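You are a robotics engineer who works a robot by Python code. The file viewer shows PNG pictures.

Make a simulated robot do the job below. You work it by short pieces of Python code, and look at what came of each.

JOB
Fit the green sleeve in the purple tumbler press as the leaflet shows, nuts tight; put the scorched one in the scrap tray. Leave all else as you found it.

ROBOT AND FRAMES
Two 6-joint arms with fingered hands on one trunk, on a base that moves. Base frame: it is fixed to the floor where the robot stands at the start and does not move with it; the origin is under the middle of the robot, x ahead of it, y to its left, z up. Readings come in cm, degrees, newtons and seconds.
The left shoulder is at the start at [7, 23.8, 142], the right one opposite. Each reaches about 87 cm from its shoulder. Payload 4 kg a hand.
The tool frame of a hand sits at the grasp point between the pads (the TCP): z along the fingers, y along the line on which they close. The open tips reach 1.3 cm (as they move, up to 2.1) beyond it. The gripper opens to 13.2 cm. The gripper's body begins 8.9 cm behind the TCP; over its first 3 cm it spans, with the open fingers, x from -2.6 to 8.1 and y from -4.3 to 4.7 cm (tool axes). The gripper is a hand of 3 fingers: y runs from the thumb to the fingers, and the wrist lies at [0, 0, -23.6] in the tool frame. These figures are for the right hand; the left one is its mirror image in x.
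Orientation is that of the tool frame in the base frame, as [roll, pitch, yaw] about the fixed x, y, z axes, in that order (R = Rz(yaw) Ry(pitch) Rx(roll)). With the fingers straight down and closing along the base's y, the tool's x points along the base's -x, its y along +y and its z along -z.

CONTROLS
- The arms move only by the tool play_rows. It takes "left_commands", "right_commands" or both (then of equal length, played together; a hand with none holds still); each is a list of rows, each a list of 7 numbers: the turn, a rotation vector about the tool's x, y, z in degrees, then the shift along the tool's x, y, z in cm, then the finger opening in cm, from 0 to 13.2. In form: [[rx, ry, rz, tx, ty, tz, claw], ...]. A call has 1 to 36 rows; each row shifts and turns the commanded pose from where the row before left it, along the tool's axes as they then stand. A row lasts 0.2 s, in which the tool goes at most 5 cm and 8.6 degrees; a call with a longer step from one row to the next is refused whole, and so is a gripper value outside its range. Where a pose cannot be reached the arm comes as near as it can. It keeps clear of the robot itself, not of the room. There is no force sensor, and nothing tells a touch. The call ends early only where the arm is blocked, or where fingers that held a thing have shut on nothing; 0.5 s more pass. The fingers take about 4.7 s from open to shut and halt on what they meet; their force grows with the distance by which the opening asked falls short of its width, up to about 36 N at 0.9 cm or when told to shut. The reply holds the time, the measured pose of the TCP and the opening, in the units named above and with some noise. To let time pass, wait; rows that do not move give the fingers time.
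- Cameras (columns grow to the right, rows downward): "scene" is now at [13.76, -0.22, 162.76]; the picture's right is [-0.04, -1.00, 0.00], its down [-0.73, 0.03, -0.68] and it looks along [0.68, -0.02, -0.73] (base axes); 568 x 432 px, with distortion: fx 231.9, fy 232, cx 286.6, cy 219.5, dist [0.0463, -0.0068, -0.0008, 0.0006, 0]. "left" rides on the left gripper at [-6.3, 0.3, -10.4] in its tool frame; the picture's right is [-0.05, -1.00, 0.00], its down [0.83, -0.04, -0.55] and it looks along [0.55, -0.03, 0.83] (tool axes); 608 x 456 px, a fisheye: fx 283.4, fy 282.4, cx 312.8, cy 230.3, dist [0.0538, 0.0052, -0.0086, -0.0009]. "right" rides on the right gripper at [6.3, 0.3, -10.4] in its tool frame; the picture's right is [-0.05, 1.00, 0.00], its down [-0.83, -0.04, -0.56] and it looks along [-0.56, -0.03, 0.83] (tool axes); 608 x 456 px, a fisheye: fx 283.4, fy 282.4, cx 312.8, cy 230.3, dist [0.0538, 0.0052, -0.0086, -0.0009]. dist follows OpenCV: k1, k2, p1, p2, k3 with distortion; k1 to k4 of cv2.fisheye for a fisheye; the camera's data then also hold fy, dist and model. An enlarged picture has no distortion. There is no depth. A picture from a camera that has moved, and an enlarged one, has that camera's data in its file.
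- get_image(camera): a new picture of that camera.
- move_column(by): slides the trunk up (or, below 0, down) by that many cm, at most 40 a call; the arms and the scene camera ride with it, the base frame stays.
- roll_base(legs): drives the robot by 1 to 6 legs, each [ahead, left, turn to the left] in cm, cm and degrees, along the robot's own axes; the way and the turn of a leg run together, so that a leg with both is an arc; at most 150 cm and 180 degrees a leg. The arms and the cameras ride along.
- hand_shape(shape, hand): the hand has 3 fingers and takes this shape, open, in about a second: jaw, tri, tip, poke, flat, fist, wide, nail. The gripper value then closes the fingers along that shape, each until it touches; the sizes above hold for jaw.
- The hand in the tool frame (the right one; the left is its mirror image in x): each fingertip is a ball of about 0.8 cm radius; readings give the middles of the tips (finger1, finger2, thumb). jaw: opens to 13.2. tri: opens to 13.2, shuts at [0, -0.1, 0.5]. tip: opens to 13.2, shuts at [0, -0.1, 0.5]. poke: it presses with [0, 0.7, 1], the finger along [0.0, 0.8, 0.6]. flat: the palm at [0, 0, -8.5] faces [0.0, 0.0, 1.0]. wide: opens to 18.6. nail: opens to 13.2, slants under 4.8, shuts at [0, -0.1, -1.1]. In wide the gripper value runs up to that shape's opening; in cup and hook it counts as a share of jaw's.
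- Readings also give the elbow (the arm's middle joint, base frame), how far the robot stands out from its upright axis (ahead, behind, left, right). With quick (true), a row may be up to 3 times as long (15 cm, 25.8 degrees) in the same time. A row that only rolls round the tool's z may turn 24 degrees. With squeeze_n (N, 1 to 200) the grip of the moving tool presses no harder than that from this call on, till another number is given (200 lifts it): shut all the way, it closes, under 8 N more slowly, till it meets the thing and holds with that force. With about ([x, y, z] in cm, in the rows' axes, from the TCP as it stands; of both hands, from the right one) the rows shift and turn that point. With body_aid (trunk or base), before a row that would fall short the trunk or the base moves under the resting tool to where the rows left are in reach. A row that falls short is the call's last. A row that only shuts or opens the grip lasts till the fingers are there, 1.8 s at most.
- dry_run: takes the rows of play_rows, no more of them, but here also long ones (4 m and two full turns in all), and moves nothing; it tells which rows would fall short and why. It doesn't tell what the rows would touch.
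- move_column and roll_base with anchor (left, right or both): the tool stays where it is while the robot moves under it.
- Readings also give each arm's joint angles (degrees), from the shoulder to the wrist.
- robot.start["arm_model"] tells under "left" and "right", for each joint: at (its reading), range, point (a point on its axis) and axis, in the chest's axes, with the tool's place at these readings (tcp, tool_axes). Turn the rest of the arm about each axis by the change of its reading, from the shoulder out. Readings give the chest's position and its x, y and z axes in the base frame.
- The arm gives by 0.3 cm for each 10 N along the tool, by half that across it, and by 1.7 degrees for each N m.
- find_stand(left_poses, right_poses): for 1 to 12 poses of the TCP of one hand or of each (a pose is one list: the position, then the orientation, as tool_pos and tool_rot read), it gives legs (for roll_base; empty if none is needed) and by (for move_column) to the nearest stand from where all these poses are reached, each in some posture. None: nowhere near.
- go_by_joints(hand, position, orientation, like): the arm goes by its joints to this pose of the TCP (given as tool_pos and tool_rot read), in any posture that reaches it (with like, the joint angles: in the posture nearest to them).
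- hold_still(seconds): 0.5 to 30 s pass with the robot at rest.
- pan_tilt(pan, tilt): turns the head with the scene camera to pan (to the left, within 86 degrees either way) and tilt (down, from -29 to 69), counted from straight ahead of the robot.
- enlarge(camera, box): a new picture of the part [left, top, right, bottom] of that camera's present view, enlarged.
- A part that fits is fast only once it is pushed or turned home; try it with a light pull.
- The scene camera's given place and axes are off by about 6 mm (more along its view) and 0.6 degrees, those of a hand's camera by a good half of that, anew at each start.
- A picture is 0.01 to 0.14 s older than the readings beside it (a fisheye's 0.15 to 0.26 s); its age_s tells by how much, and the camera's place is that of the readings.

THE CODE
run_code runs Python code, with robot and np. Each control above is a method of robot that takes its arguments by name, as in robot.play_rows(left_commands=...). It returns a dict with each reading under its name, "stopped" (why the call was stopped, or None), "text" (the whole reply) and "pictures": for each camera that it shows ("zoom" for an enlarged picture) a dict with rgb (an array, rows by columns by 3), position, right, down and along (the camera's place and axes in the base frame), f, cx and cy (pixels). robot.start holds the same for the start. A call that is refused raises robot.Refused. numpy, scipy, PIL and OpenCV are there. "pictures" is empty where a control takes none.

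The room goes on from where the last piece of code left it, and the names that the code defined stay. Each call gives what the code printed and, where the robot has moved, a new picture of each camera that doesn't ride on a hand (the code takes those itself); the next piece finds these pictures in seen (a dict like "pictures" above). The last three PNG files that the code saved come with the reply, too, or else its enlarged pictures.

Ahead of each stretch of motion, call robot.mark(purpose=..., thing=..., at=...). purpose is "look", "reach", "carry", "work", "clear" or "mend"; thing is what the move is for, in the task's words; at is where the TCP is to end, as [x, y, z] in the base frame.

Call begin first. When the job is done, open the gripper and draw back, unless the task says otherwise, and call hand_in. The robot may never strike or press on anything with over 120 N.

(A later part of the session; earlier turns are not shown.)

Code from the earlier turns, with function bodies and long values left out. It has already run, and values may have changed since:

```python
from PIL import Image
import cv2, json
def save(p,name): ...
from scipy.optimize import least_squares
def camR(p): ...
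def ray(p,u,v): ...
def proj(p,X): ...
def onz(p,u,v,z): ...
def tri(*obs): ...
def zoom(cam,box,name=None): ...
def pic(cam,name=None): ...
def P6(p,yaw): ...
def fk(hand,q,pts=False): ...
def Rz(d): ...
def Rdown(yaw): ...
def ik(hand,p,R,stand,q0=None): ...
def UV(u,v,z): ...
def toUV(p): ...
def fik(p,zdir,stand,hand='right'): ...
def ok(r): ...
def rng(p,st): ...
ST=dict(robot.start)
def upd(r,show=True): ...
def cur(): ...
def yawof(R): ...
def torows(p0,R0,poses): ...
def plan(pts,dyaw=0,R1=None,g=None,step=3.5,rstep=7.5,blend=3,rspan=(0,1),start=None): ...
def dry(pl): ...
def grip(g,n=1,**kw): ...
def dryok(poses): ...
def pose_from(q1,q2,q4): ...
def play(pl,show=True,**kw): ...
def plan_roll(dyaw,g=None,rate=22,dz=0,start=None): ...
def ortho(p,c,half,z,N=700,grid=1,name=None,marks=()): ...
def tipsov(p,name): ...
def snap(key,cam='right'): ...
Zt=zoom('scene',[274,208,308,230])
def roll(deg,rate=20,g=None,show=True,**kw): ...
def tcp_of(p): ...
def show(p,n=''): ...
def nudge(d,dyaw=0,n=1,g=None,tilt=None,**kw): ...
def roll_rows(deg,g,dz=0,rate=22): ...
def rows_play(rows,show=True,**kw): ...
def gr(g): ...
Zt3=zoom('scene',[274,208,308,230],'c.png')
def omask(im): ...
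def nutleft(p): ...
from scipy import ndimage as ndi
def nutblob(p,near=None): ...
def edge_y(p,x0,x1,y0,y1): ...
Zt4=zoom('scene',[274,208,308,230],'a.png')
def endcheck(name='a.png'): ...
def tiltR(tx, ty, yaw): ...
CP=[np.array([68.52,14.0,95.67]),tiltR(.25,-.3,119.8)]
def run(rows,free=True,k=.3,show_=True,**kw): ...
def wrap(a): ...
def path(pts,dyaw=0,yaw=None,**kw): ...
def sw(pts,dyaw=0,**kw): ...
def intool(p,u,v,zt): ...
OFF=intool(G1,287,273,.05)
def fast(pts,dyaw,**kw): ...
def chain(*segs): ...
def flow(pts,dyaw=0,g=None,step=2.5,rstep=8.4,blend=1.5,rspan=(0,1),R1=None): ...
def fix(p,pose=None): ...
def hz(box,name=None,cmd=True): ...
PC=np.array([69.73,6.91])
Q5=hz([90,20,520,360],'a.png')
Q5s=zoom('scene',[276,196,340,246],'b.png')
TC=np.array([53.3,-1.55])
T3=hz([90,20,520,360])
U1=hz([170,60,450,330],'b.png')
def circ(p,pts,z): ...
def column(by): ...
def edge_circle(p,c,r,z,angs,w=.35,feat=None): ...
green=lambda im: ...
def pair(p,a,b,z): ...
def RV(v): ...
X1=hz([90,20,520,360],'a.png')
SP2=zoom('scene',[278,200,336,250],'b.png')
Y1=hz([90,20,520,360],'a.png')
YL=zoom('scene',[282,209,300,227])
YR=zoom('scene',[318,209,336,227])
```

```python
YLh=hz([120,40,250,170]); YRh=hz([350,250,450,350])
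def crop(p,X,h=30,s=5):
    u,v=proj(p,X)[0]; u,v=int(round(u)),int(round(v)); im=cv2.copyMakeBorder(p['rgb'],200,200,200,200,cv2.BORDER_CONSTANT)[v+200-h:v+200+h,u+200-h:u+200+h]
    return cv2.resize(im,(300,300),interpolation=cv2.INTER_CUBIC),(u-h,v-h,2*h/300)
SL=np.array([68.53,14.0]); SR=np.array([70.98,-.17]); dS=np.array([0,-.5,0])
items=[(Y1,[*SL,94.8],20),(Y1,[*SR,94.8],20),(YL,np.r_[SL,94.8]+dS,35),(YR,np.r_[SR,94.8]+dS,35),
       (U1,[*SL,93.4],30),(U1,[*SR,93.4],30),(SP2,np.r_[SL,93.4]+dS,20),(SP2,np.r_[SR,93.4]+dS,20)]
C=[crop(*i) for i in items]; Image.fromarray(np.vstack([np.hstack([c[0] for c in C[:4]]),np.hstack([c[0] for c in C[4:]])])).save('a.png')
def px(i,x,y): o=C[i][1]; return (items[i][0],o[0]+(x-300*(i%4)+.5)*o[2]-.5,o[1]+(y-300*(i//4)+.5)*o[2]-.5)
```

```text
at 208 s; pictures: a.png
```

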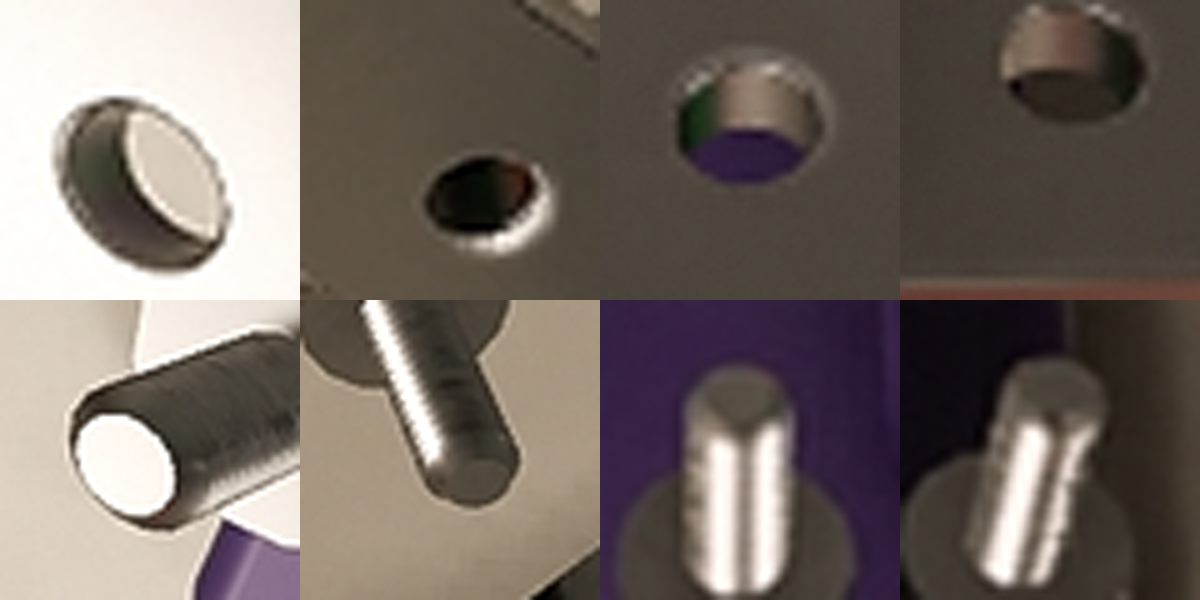

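```python
def sfix(o):
    p=dict(o[0]); p['position']=np.array(p['position'])+UV(-.03,.48,-.02); return (p,o[1],o[2])
hL=tri(px(0,142,185),sfix(px(2,751,120))); hR=tri(px(1,489,204),sfix(px(3,1074,62)))
sL=tri(px(4,125,464),sfix(px(6,741,396))); sR=tri(px(5,478,481),sfix(px(7,1060,387)))
for n,a in (('hL',hL),('sL',sL),('hR',hR),('sR',sR)): print(n,toUV(a[0]),a[1])
```

```text
hL [69.85  1.86 95.  ] [0.02, 0.02]
sL [69.96  1.9  93.75] [0.03, 0.03]
hR [ 69.95 -12.56  95.32] [0.02, 0.02]
sR [ 69.96 -12.51  93.77] [0.03, 0.03]
at 208 s; pictures: none, as the robot has not moved
```

```python
R1=Rz(-.4)@RV(UV(1.2,0,0))@CP[1]; p1=CP[0]+UV(.06,.05,-.4)
r=run(path([p1,p1+[0,0,-1.1]],R1=R1,step=.35,blend=.05,rspan=(0,.3)),free=False)
Y2=hz([90,20,520,360],'a.png'); Y2s=zoom('scene',[276,196,340,246],'b.png')
```

```text
t 210.0 cmd [69.81  6.94 93.37] yaw -130.4 | meas-cmd [ 0.02  0.03 -0.07] rot [0.05 0.1  0.15] open 10.13 q7 84.7
at 210 s; pictures: scene, a.png, b.png
```

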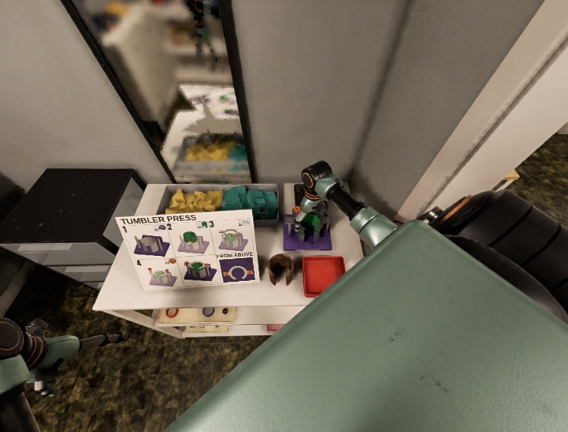

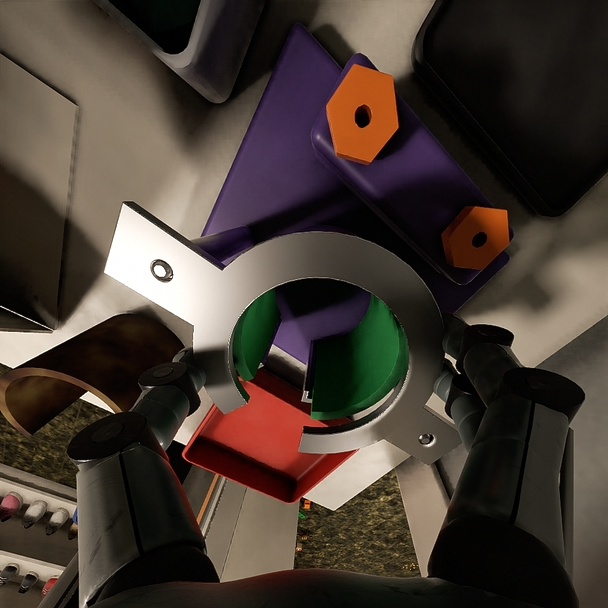

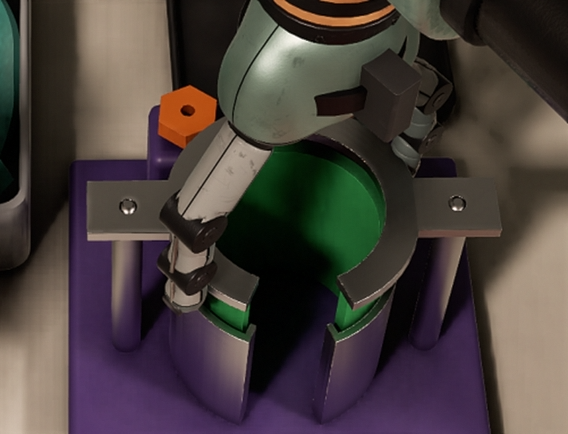

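```python
r=run(path([CP[0]+[0,0,-1.15]],R1=CP[1].copy(),step=.45),free=False)
robot.mark(purpose='clear',thing='clamp ring of the tumbler press',at=[*PC,96.5])
r=run(gr(12.0),free=False)
Y3=hz([90,20,520,360],'a.png'); Y3s=zoom('scene',[276,196,340,246],'b.png')
nL=onz(Y1,358,120,89.1); nR=onz(Y1,464,233,89.1); print(nL,nR)
```

```text
t 211.1 cmd [69.81  6.94 92.22] yaw -130.4 | meas-cmd [ 0.07 -0.04  0.14] rot [-0.    0.12  0.12] open 10.12 q7 83.8
t 212.4 cmd [69.81  6.94 92.22] yaw -130.4 | meas-cmd [0.1  0.08 0.03] rot [-0.02  0.09  0.04] open 11.93 q7 83.8
[77.43 12.55 89.1 ] [78.82  5.17 89.1 ]
at 212 s; pictures: scene, a.png, b.png
```

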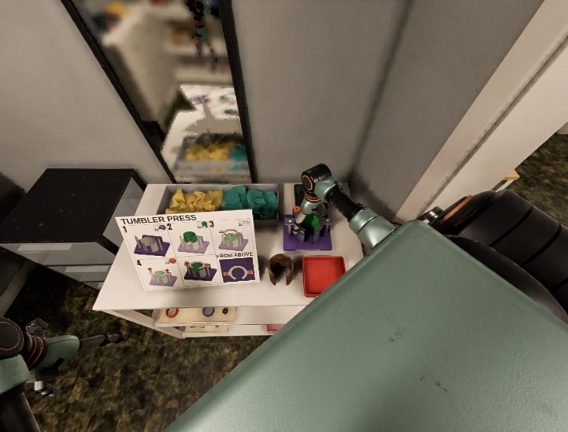

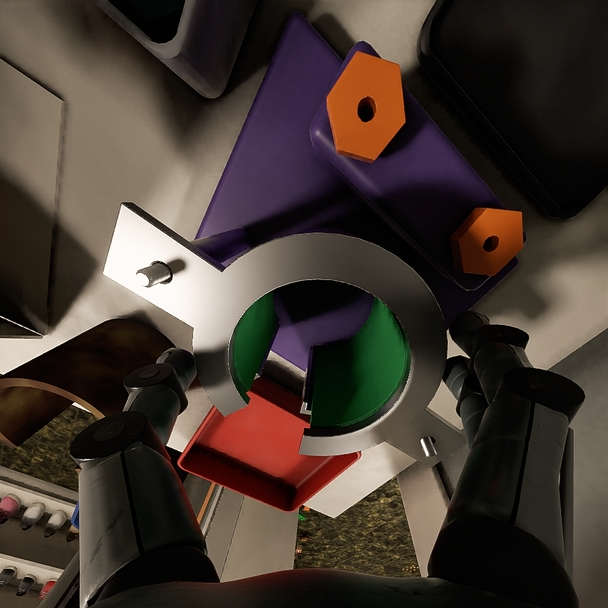

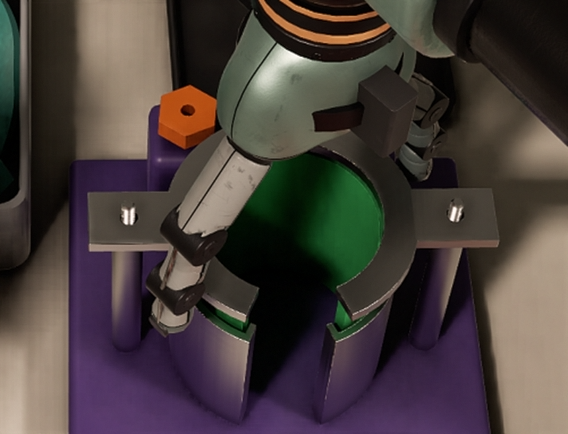

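```python
robot.mark(purpose='reach',thing='left nut of the tumbler press',at=[77.4,12.5,89.15])
r=run(flow([[*CP[0][:2],97],[77.4,12.5,97],[77.4,12.5,91.3]],dyaw=wrap(8-yawof(CP[1])),step=2,blend=1.5,rspan=(.2,.68),g=lambda s:12 if s<.2 else 4.2),k=.4)
N1=hz([230,150,400,310],'a.png'); Y4s=zoom('scene',[276,196,340,246],'b.png')
YL2=zoom('scene',[282,209,300,227]); YR2=zoom('scene',[318,209,336,227])
Image.fromarray(np.hstack([YL2['rgb'],YR2['rgb']])).save('c.png')
print('tab corners',toUV(tri((Y3,104,273),sfix((Y3s,89,245)))[0]),toUV(tri((Y3,431,465),sfix((Y3s,499,240)))[0]))
print('orig',toUV(tri((Q5,100,268),sfix((Q5s,86,246.5)))[0]),toUV(tri((Q5,425,458),sfix((Q5s,497,244)))[0]))
```

```text
t 217.5 cmd [77.4 12.5 91.3] yaw 8.0 | meas-cmd [ 0.08  0.16 -0.04] rot [-0.16 -0.07 -0.03] open 4.32 q7 -63.9
tab corners [68.58  3.62 92.51] [ 68.73 -14.35  92.5 ]
orig [68.48  3.77 92.6 ] [ 68.56 -14.26  92.51]
at 217 s; pictures: scene, a.png, b.png, c.png
```

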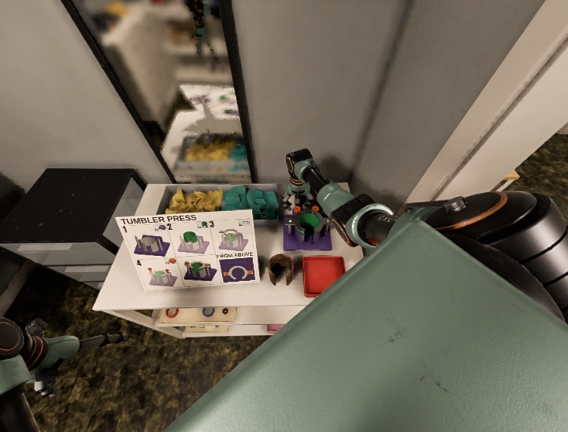

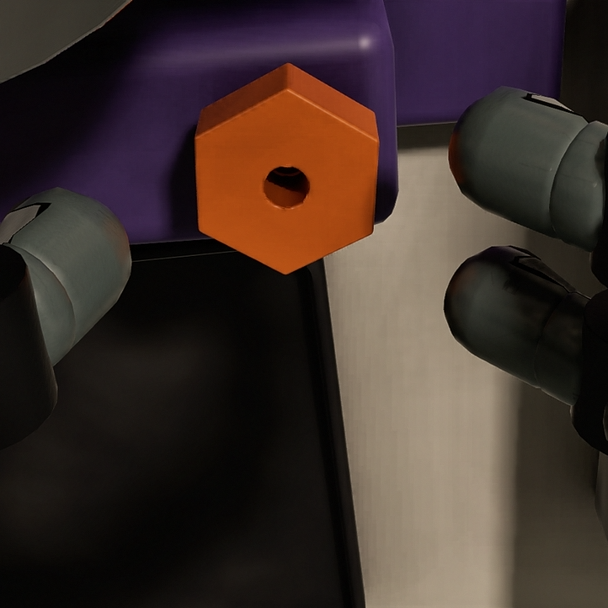

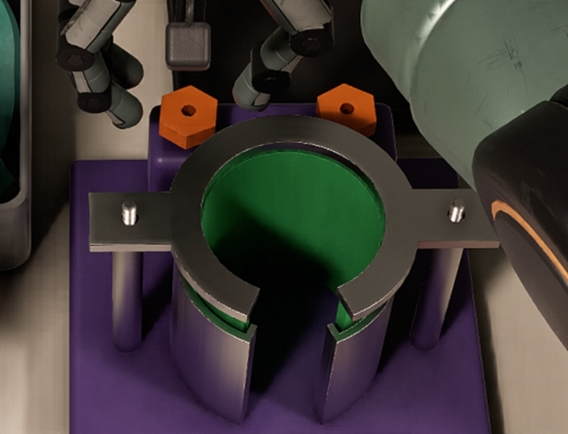

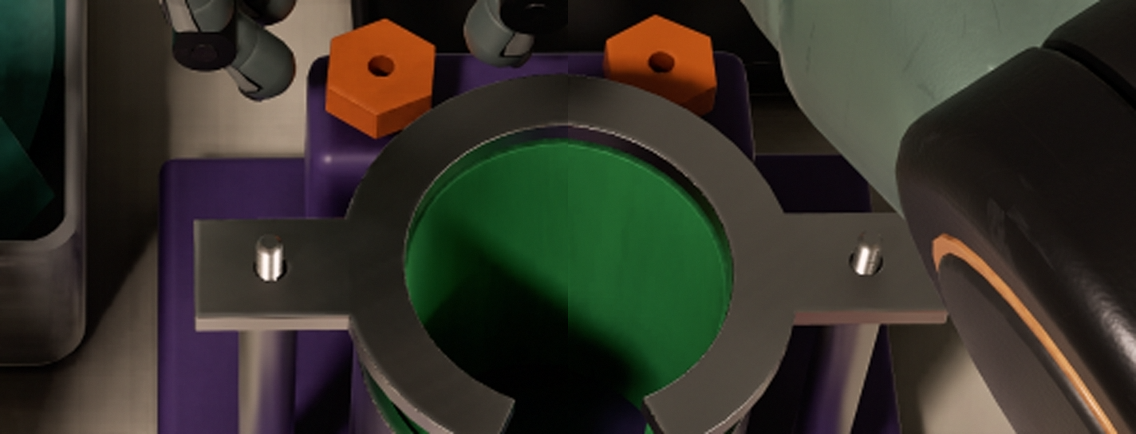

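```python
def nutpose(p,cs,z):
    Q=np.array([onz(p,u,v,z) for u,v in cs]); c=Q.mean(0); a=np.arctan2(Q[:,1]-c[1],Q[:,0]-c[0]); return c,np.degrees(np.angle(np.exp(6j*a).mean())/6),np.linalg.norm(Q-c,axis=1).mean()
c,a,rad=nutpose(N1,[(288,89),(378,141),(373,231),(286,275),(199,231),(196,138)],89.1); print(c,a,rad,onz(N1,286.5,187,89.1))
r=run(path([[c[0],c[1],89.15]],yaw=a,step=1.1,g=3.6))
N2=hz([230,150,400,310],'a.png')
r=run(gr(0),squeeze_n=16,free=False)
N3=hz([230,150,400,310],'b.png')
```

```text
[77.29 12.53 89.1 ] 4.354409945808655 1.4874463802283673 [77.29 12.53 89.1 ]
t 218.5 cmd [77.29 12.53 89.15] yaw 4.4 | meas-cmd [-0.09 -0.03 -0.05] rot [0.12 0.13 0.21] open 3.39 q7 -62.0
t 220.0 cmd [77.26 12.52 89.14] yaw 4.4 | meas-cmd [-0.08 -0.03 -0.04] rot [0.08 0.09 0.15] open 1.82 q7 -62.0
at 220 s; pictures: scene, a.png, b.png
```

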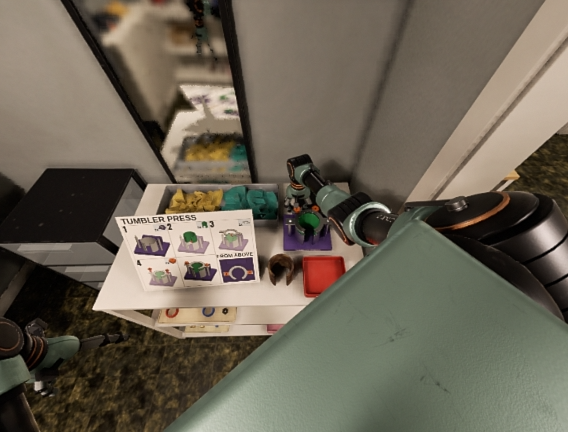

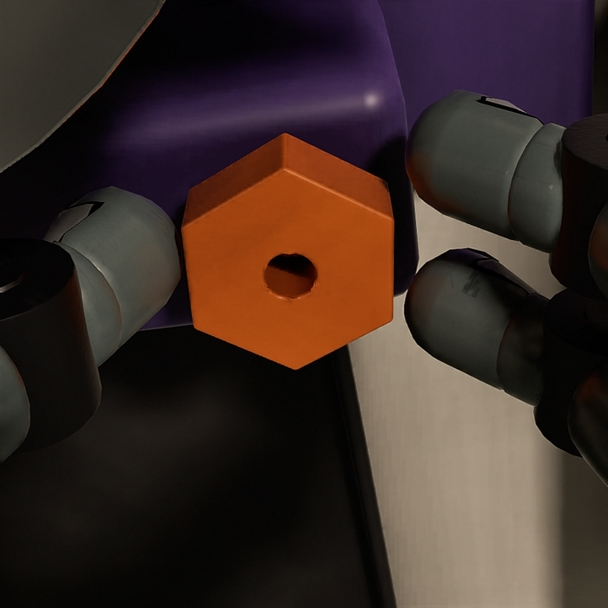

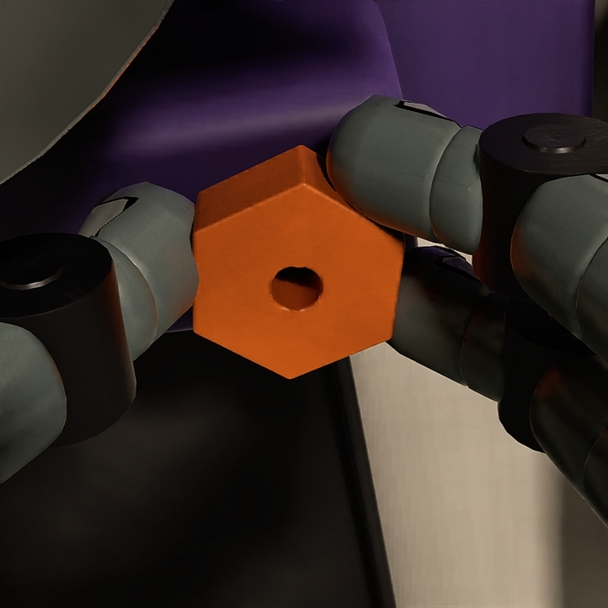

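```python
SL=UV(69.96,1.9,0)[:2]; SR=UV(69.96,-12.51,0)[:2]; print(SL,SR)
robot.mark(purpose='carry',thing='left nut of the tumbler press',at=[*SL,94.9])
no=intool(zoom('right',[230,150,400,310]),296,288,.05)-OFF; no[2]=0; print(no)
tp=np.r_[SL,0]-Rdown(121)@no
r=run(flow([[*CP[0][:2],99],[tp[0],tp[1],99]],dyaw=121-yawof(CP[1]),step=2,blend=2,rspan=(.33,1)),k=.4)
N4=hz([230,110,400,270],'a.png'); N4b=hz([230,150,400,310],'b.png'); N4s=zoom('scene',[270,195,312,230],'c.png')
```

```text
[68.57 14.02] [71.07 -0.17]
[-0.23  0.1   0.  ]
t 224.4 cmd [68.78 13.87 99.  ] yaw 121.0 | meas-cmd [ 0.03 -0.13  0.05] rot [-0.08  0.09  0.01] open 1.81 q7 -164.6
at 224 s; pictures: scene, a.png, b.png, c.png
```

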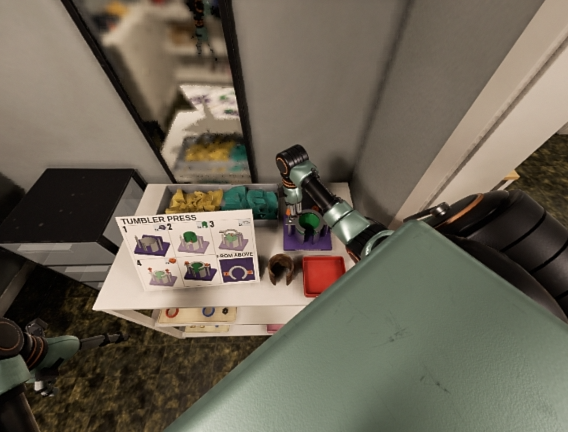

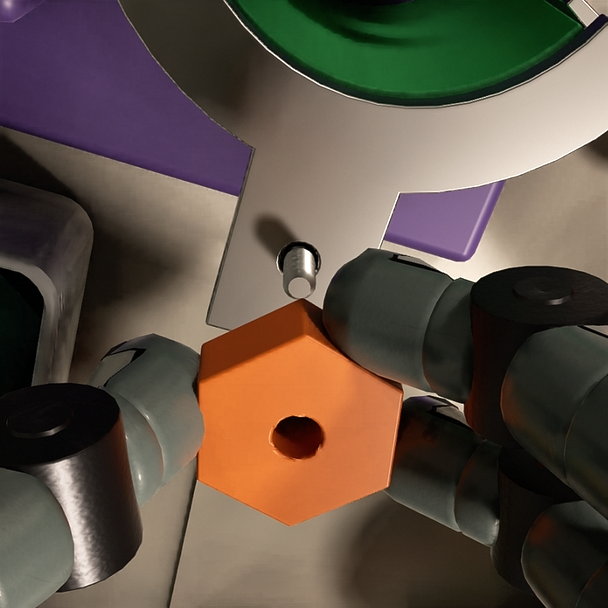

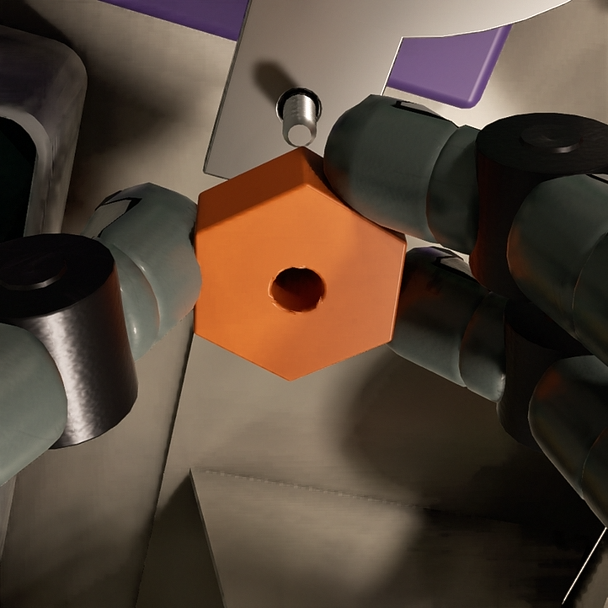

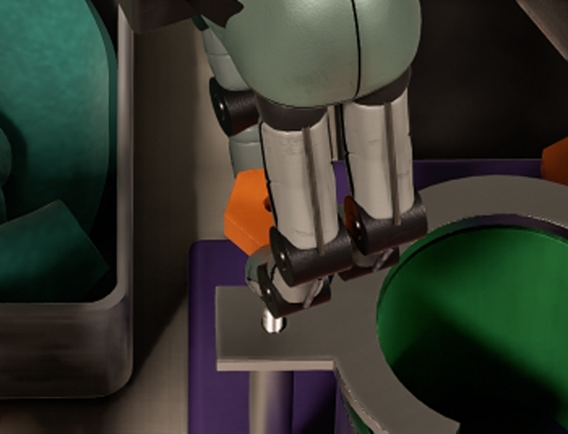

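```python
def nut6(p,top,bot,z0):
    # top corners clockwise in the picture from the nearest one; bot: {index:(u,v)}
    c,a,_=nutpose(p,top,z0); A=onz(p,*top[0],z0)-c; a0=np.arctan2(A[1],A[0])
    def pts(q):
        R=RV([q[3],q[4],0]); f=lambda i,h:q[:3]+R@np.array([1.53*np.cos(q[5]-i*np.pi/3),1.53*np.sin(q[5]-i*np.pi/3),-h])
        return np.array([f(i,0) for i in range(6)]+[f(i,1.1) for i in bot])
    f=least_squares(lambda q:(proj(p,pts(q))-np.array(top+list(bot.values()))).ravel(),[*c,0,0,a0]); return f.x[:3],f.x[3:5],np.abs(f.fun).max().round(1)
print('ref',nut6(N2,[(285,168),(393,219),(393,320),(297,370),(192,330),(182,230)],{0:(286,132),5:(187,190),1:(389,179)},89.1))
print('now',nut6(N4b,[(304,184),(406,235),(392,341),(292,380),(195,335),(195,235)],{0:(303,146),5:(198,193)},CP[0][2]-.05))
n=onz(N4b,298.5,289,CP[0][2]-.03); s=onz(N4b,299.5,134,93.72); print(n,s,onz(N4b,299,103,92.5))
d=(s-n)*[1,1,0]; print(d)
```

```text
ref (array([77.36, 12.57, 89.02]), array([-0.66,  0.18]), np.float64(2.3))
now (array([68.52, 14.02, 98.88]), array([ 1.08, -1.93]), np.float64(4.9))
[68.55 13.95 98.99] [68.44 14.08 93.72] [68.48 14.01 92.5 ]
[-0.11  0.13 -0.  ]
at 224 s; pictures: none, as the robot has not moved
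```

```python
xy=CP[0][:2]+[-.11,.1]
r=run(path([[*xy,96.2]],step=1.4)+[[0,0,0,0,0,.3,0]]*3+[[0,0,0,0,0,.15,0]],free=False)
N5=hz([230,150,400,310],'a.png'); endcheck('b.png')
```

```text
t 226.2 cmd [68.68 13.92 95.15] yaw 121.0 | meas-cmd [ 0.06 -0.04  0.07] rot [-0.12  0.15 -0.09] open 1.81 q7 -166.2
nut [200.0, 208.9, 161.0, 246.0] tab 314.2 gap px 105.3
at 226 s; pictures: scene, a.png, b.png
```

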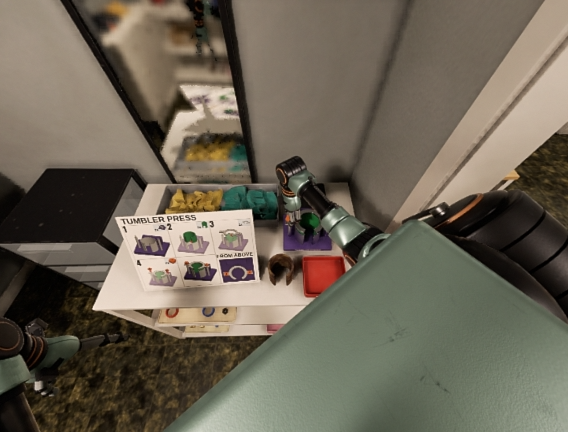

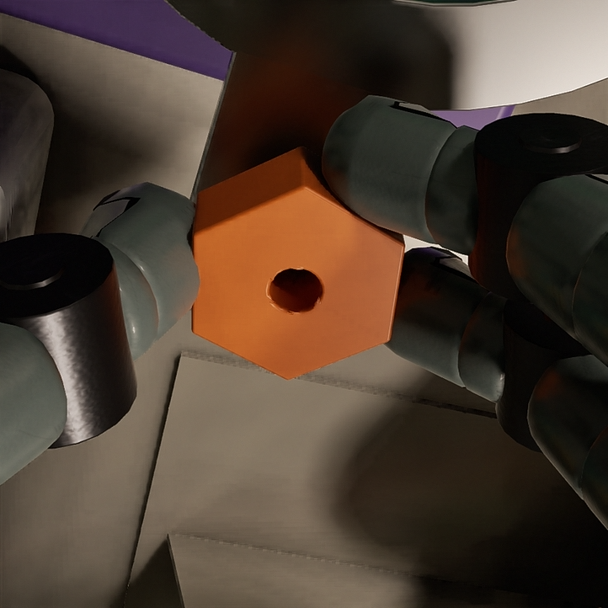

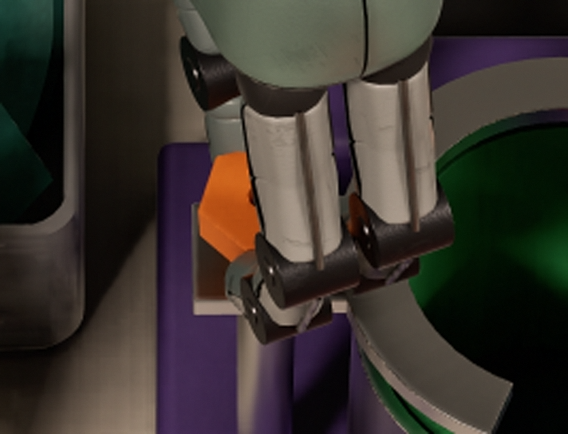

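```python
robot.mark(purpose='work',thing='left nut of the tumbler press',at=[*SL,94.4])
def orbit(c,deg,dz,g=0,rate=8.4):
    n=int(np.ceil(abs(deg)/rate)); w=np.r_[.5,np.ones(n-1),.5]; S=np.cumsum(w)/w.sum(); c=np.r_[c[:2],CP[0][2]]
    return torows(CP[0],CP[1],[(c+Rz(deg*s)@(CP[0]-c)+[0,0,dz*s],Rz(deg*s)@CP[1],g) for s in S])
r=run(path([CP[0]+[.02,-.03,-.55]],step=.25),free=False)
N6=hz([230,150,400,310],'a.png'); endcheck(None)
c=CP[0]+CP[1]@np.array([-.24,.11,0]); print(c)
r=run(orbit(c,-330,-.09),free=False)
N7=hz([230,150,400,310],'b.png'); Zt5=zoom('scene',[274,208,308,230],'c.png'); print(nutblob(Zt5),'tight was',nutblob(Zt),'3.3 turns out',nutblob(Zt4))
```

```text
t 227.3 cmd [68.7  13.89 94.6 ] yaw 121.0 | meas-cmd [ 0.06 -0.15  0.26] rot [ 0.    0.04 -0.11] open 1.82 q7 -166.4
nut [203.0, 211.9, 164.0, 249.0] tab 312.5 gap px 100.6
[68.48 14.04 94.6 ]
t 236.3 cmd [68.74 14.02 94.51] yaw 151.0 | meas-cmd [ 0.06 -0.09  0.28] rot [ 0.24 -0.19  0.23] open 1.83 q7 163.4
[  263.14   209.93 11340.  ] tight was [  268.73   222.21 12460.  ] 3.3 turns out [  267.18   213.47 12352.  ]
at 236 s; pictures: scene, a.png, b.png, c.png
```

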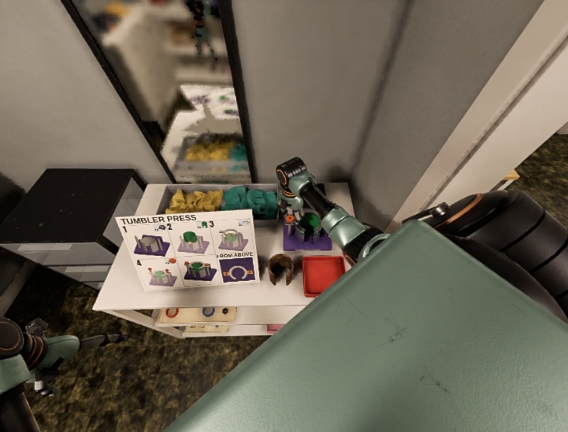

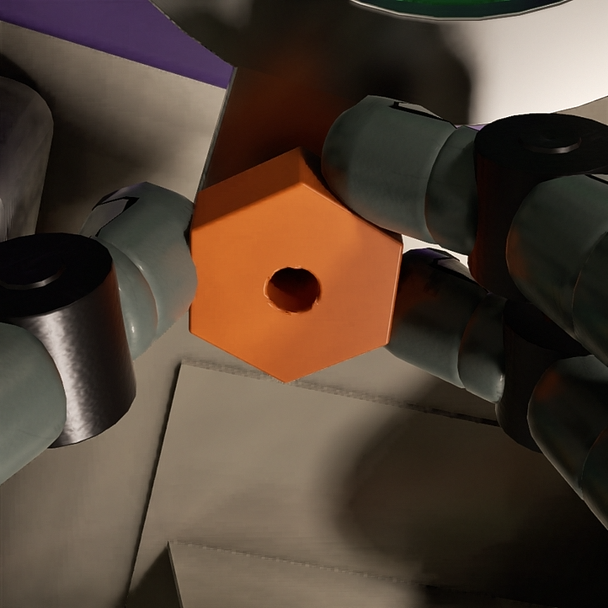

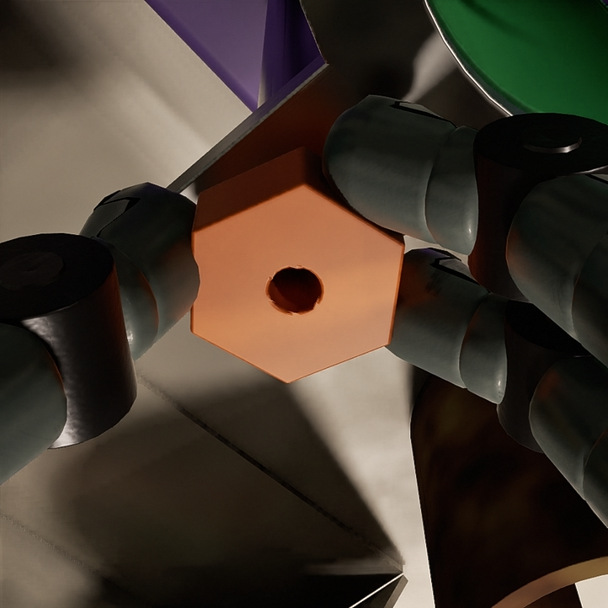

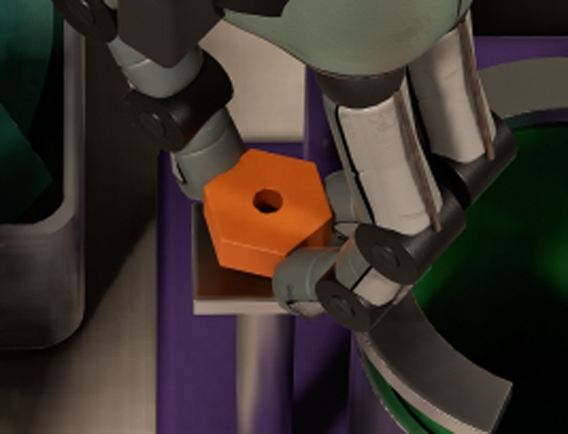

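```python
c,a,_=nutpose(N7,[(304,183),(404,238),(389,345),(287,383),(191,333),(192,234)],94.7); lag=(a-yawof(CP[1])+30)%60-30; print(c,a,lag)
r=run(gr(4.2)+path([[68.5,14.05,94.72]],g=4.2,R1=CP[1].copy())+roll_rows(300+lag,4.2,rate=23.5))
N8=hz([230,150,400,310],'a.png'); Zt6=zoom('scene',[274,208,308,230],'b.png'); print(nutblob(Zt6))
```

```text
[68.61 13.99 94.7 ] 24.66893435988208 -6.335339417041581
t 240.8 cmd [68.5  14.05 94.72] yaw 84.7 | meas-cmd [0.03 0.02 0.16] rot [ 0.31 -0.32  0.08] open 4.19 q7 -130.0
[ 223.96  206.03 1470.  ]
at 241 s; pictures: scene, a.png, b.png
```

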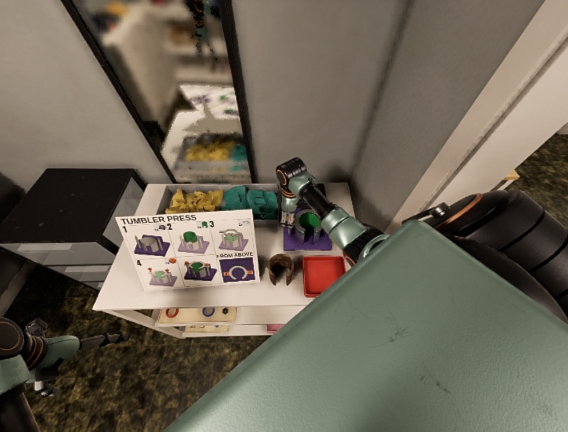

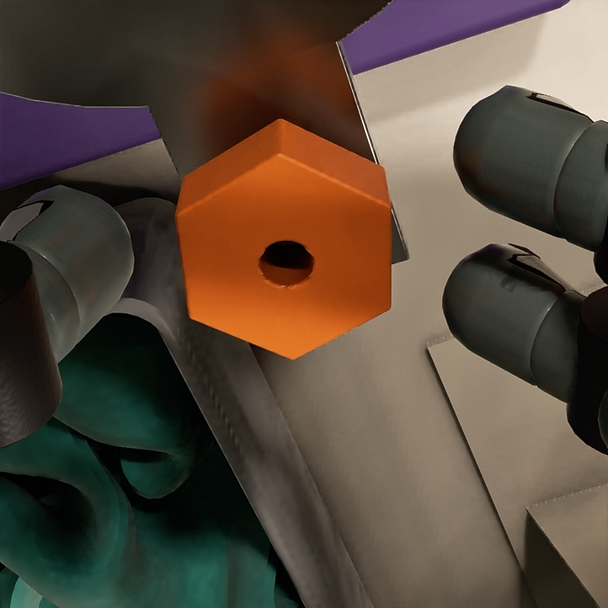

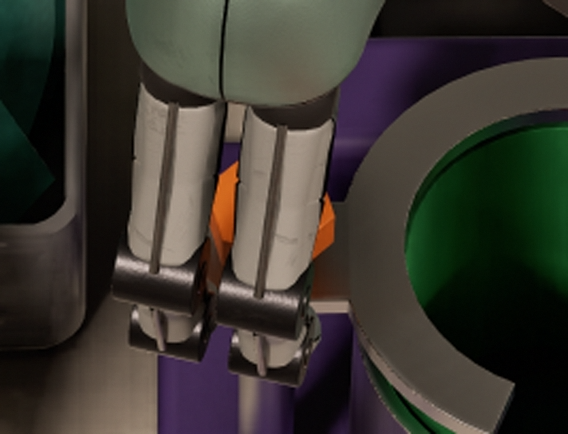

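```python
def hole(p):
    m=omask(p['rgb']); lab,n=ndi.label(m); k=1+np.argmax(ndi.sum(m,lab,range(1,n+1))); b=lab==k; h=ndi.binary_fill_holes(b)&~b
    lab,n=ndi.label(h)
    if n==0: return None
    h=lab==1+np.argmax(ndi.sum(h,lab,range(1,n+1))); ys,xs=np.nonzero(h); return np.array([(xs.min()+xs.max())/2,ys.mean(),(ys.min()+ys.max())/2,len(xs)])
for n,p in (('tight',Zt),('592 out',Zt3),('1187 out',Zt4),('after 330',Zt5)): print(n,hole(p),edge_y(p,197,215,307,325))
r=run([[0,0,0,0,0,.2,3.6]]+gr(0)+roll_rows(-298,0,dz=-.085,rate=22),squeeze_n=24,free=False)
Z=zoom('scene',[274,208,308,230]); print(hole(Z),edge_y(Z,197,215,307,325))
r=run(gr(4.0)+roll_rows(299,4.0,rate=23.5)); _=hz([230,150,400,310],'a.png')
r=run(gr(0)+roll_rows(-299,0,dz=-.085,rate=23.5),squeeze_n=24,free=False)
Z=zoom('scene',[274,208,308,230],'c.png'); print(hole(Z),edge_y(Z,197,215,307,325)); _=hz([230,150,400,310],'b.png')
```

```text
tight [269.   210.44 210.5  454.  ] 314.76162374304306
592 out [268.   205.45 205.   524.  ] 314.8162139919427
1187 out [269.   201.29 201.5  540.  ] 314.80997408517203
after 330 [267.   201.21 201.5  532.  ] 314.0554136199942
t 245.5 cmd [68.51 14.06 94.48] yaw 146.7 | meas-cmd [0.03 0.   0.02] rot [-0.26  0.09 -0.3 ] open 2.13 q7 168.2
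[270.  203.6 204.  548. ] 314.26429963026783
t 249.8 cmd [68.51 14.06 94.48] yaw 85.7 | meas-cmd [ 0.05 -0.02 -0.08] rot [-0.11  0.05  0.22] open 3.97 q7 -131.3
t 254.3 cmd [68.52 14.05 94.37] yaw 146.8 | meas-cmd [ 0.   -0.06 -0.09] rot [-0.09  0.   -0.27] open 2.12 q7 167.9
[268.5  205.54 205.5  545.  ] 314.27199094787557
at 254 s; pictures: scene, a.png, c.png, b.png
```

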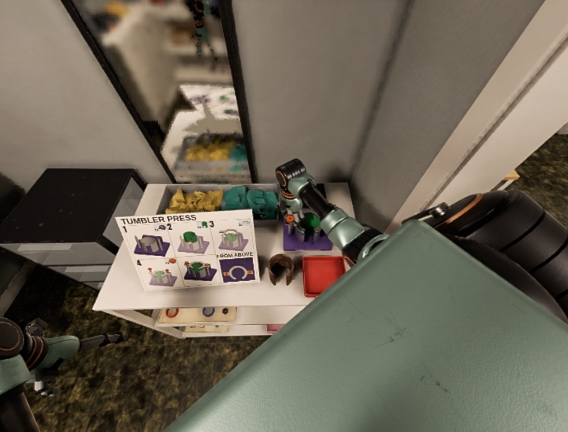

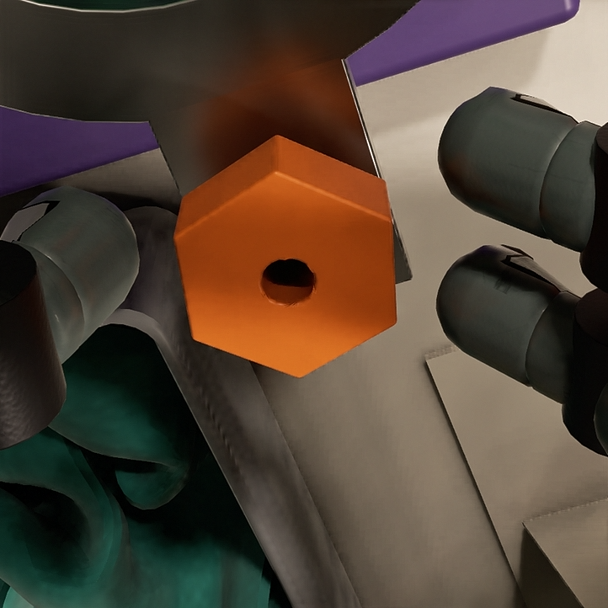

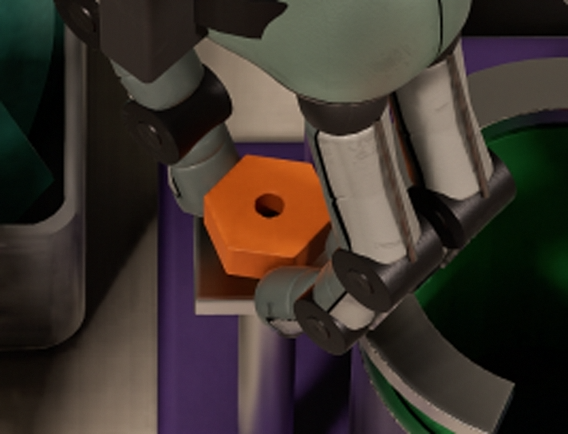

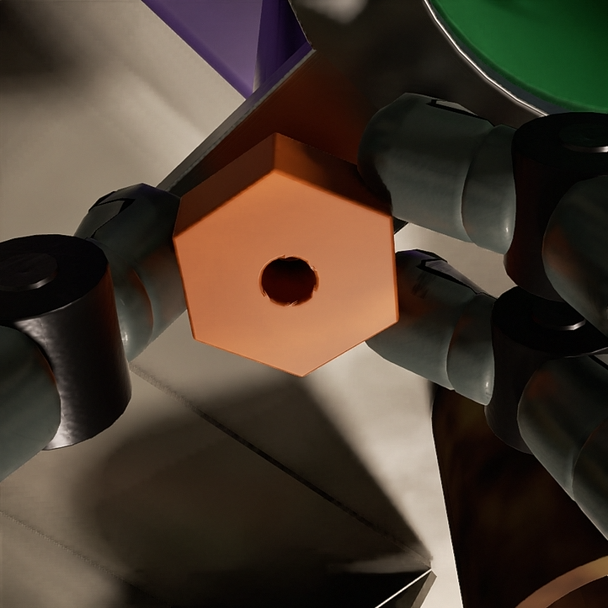

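```python
r=run(gr(4.0)+roll_rows(302,4.0,dz=.12,rate=23.5)+gr(0)+roll_rows(-301,0,dz=-.085,rate=23.5),squeeze_n=24,free=False)
Z=zoom('scene',[274,208,308,230]); print(hole(Z),edge_y(Z,197,215,307,325)); N9=hz([230,150,400,310],'a.png')
r=run(gr(4.0)+roll_rows(302,4.0,rate=23.5)+gr(0),squeeze_n=32,free=False)
N10=hz([230,150,400,310],'b.png')
r=run(roll_rows(-150,0,dz=-.04,rate=20),free=False)
N11=hz([230,150,400,310],'c.png')
```

```text
t 263.3 cmd [68.52 14.05 94.41] yaw 147.8 | meas-cmd [-0.05 -0.02 -0.12] rot [ 0.08  0.14 -0.04] open 2.08 q7 166.8
[270.   207.27 207.5  549.  ] 314.1560353077172
t 269.2 cmd [68.52 14.05 94.41] yaw 89.8 | meas-cmd [ 0.   -0.19 -0.15] rot [-0.26  0.23 -0.13] open 2.31 q7 -135.1
t 271.4 cmd [68.52 14.05 94.37] yaw -60.2 | meas-cmd [-0.16 -0.   -0.16] rot [-0.07  0.18 -0.13] open 2.22 q7 14.9
at 271 s; pictures: scene, a.png, b.png, c.png
```

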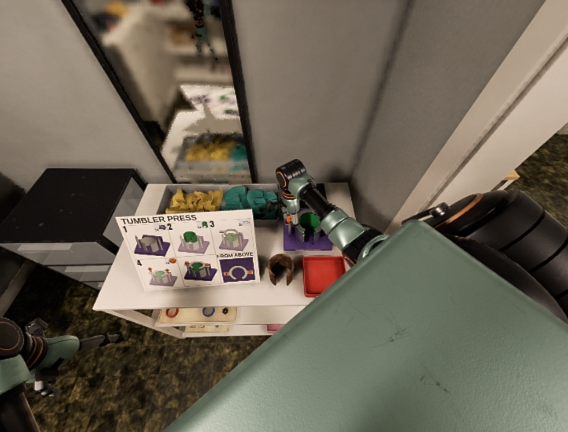

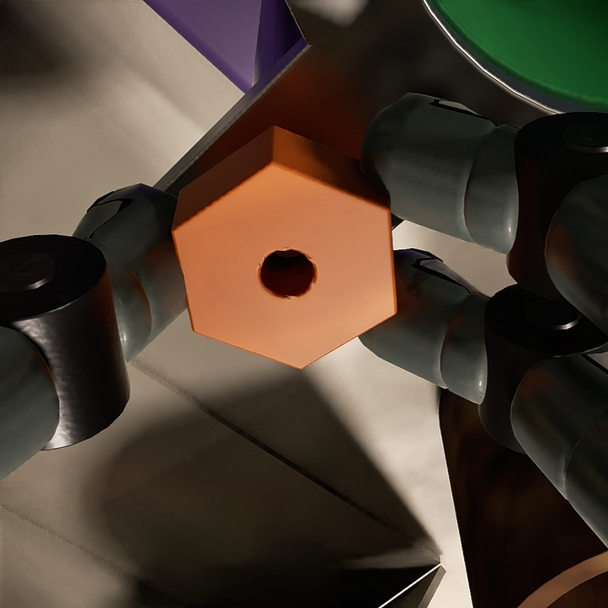

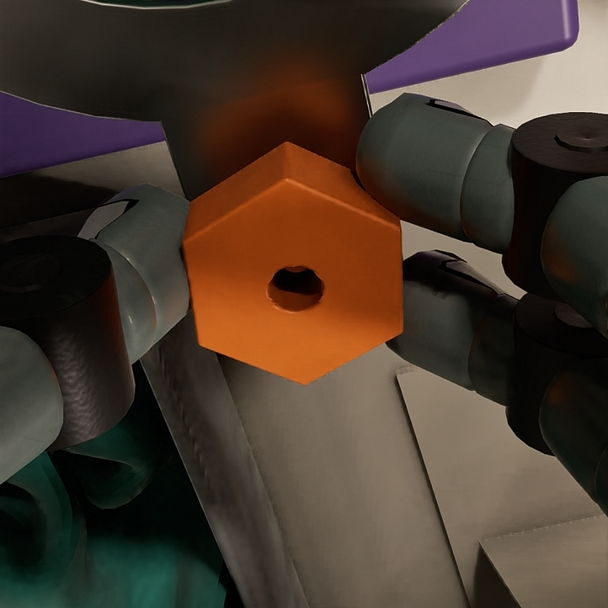

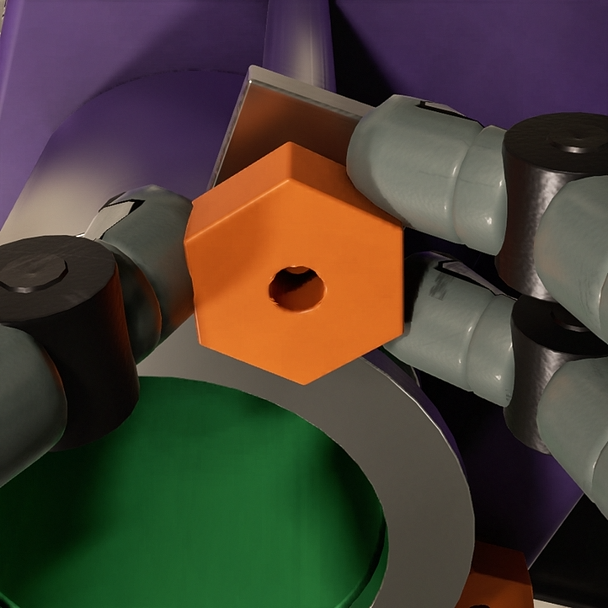

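```python
def nutang(p):
    im=p['rgb'].astype(float); f=ndi.gaussian_filter((im[...,0]-im[...,2])/(im.sum(2)+30)-1.5*np.maximum(0,(im[...,0]-3.2*im[...,1]))/(im.sum(2)+30),1)
    P,R=tcp_of(p); out=[]
    for xs in (range(215,280,4),range(320,385,4)):
        pts=[]
        for x in xs:
            d=-np.diff(f[325:400,x]); i=np.argmax(d); s=slice(max(i-2,0),i+3); y=325.5+(d[s]*np.arange(len(d))[s]).sum()/d[s].sum(); pts.append(intool(p,x,y,0)[:2])
        pts=np.array(pts); k=np.median([(b[0]-a[0])/(b[1]-a[1]) for i,a in enumerate(pts) for b in pts[i+5:]]); out.append(np.degrees(np.arctan(k)))
    return np.mean(out),out[1]-out[0]
def pressshift():
    Z=zoom('scene',[280,228,336,256]); g=cv2.cvtColor(Z['rgb'],cv2.COLOR_RGB2GRAY).astype(float)
    return Z,[round(edge_y(Z,x,x+20,Z['rgb'].shape[0]//2+50,Z['rgb'].shape[0]//2+110),1) for x in (60,480)]
print(nutang(zoom('right',[230,150,400,310]))); Z,e0=pressshift(); print(e0); save(Z,'c.png')
def tighten(maxdeg,step=12):
    a0=nutang(zoom('right',[230,150,400,310]))[0]; _,e0=pressshift(); done=0
    while done<maxdeg and ST['right_joint angles'][6]+step<171:
        run([[0,0,step,0,0,.003,0]],free=False,show_=False); done+=step
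        p=zoom('right',[230,150,400,310]); a,chk=nutang(p); Z,e=pressshift(); lag=wrap((yawof(cur()[1])+yawof(tcp_of(p)[1]))/2-yawof(CP[1]))
        print(done,'yaw',round(yawof(CP[1]),1),'slip',round(a-a0,1),round(chk),'wrist lag',round(lag,2),'open',ST['right_opening'],'press',np.array(e)-e0)
        if abs(a-a0)>3 or np.abs(np.array(e)-e0).max()>3 or lag>1.2: break
    save(p,'a.png'); save(Z,'b.png')
tighten(150)
```

```text
(np.float64(0.3411424626082944), np.float64(60.20776311554921))
[np.float64(305.5), np.float64(302.7)]
12 yaw -72.2 slip -0.0 61 wrist lag -0.19 open 2.22 press [0.1 0.1]
24 yaw -84.2 slip 0.0 59 wrist lag -0.03 open 2.22 press [0.1 0.1]
36 yaw -96.2 slip 0.1 60 wrist lag 0.07 open 2.18 press [0.1 0.4]
48 yaw -108.2 slip -10.2 55 wrist lag 0.48 open 2.15 press [1.1 1.5]
at 274 s; pictures: scene, c.png, a.png, b.png
```

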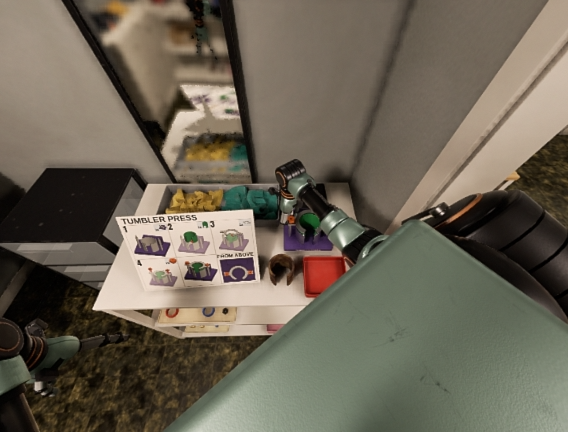

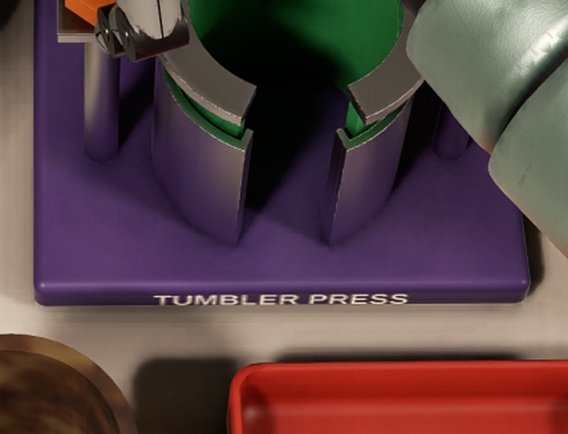

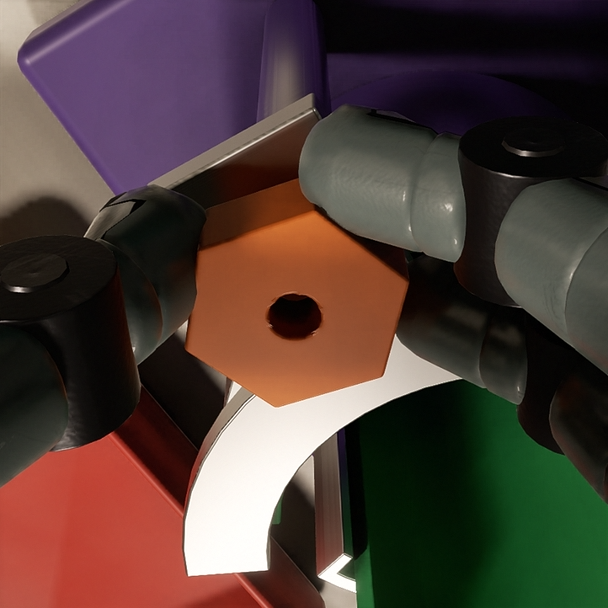

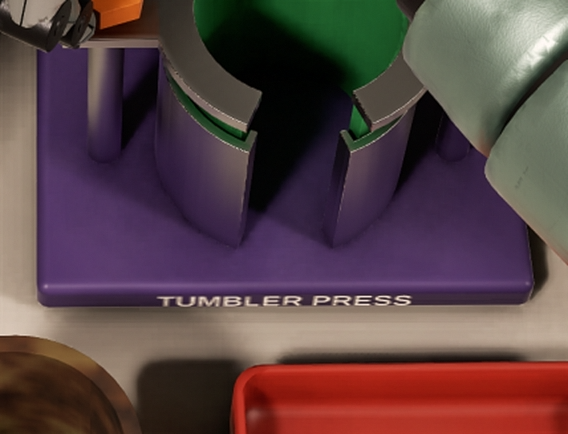

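```python
robot.mark(purpose='clear',thing='left nut of the tumbler press',at=[*SL,97.5])
r=run(gr(4.3),k=.4); N12=hz([230,150,400,310],'a.png')
robot.mark(purpose='reach',thing='right nut of the tumbler press',at=[78.85,5.1,89.15])
r=run(flow([[*CP[0][:2],98],[78.85,5.1,98],[78.85,5.1,91.3]],dyaw=wrap(-169-yawof(CP[1])),step=2.2,blend=1.5,rspan=(.15,.68),g=4.2),k=.4)
M1=hz([230,150,400,310],'b.png'); Z=zoom('scene',[274,208,308,230],'c.png'); print(hole(Z),nutblob(Z),edge_y(Z,197,215,307,325),edge_y(Z,170,200,135,155),'was',hole(Zt),nutblob(Zt),edge_y(Zt,170,200,135,155))
```

```text
t 276.0 cmd [68.52 14.05 94.36] yaw -108.2 | meas-cmd [-0.02  0.02 -0.03] rot [-0.1  -0.27 -0.19] open 4.41 q7 63.0
t 279.6 cmd [78.85  5.1  91.3 ] yaw -169.0 | meas-cmd [-0.13 -0.06 -0.05] rot [ 0.03  0.26 -0.19] open 4.13 q7 110.1
[268.5  210.83 210.5  410.  ] [  267.75   222.06 12626.  ] 318.3385267529135 142.04224928299243 was [269.   210.44 210.5  454.  ] [  268.73   222.21 12460.  ] 142.2257002687614
at 280 s; pictures: scene, a.png, b.png, c.png
```

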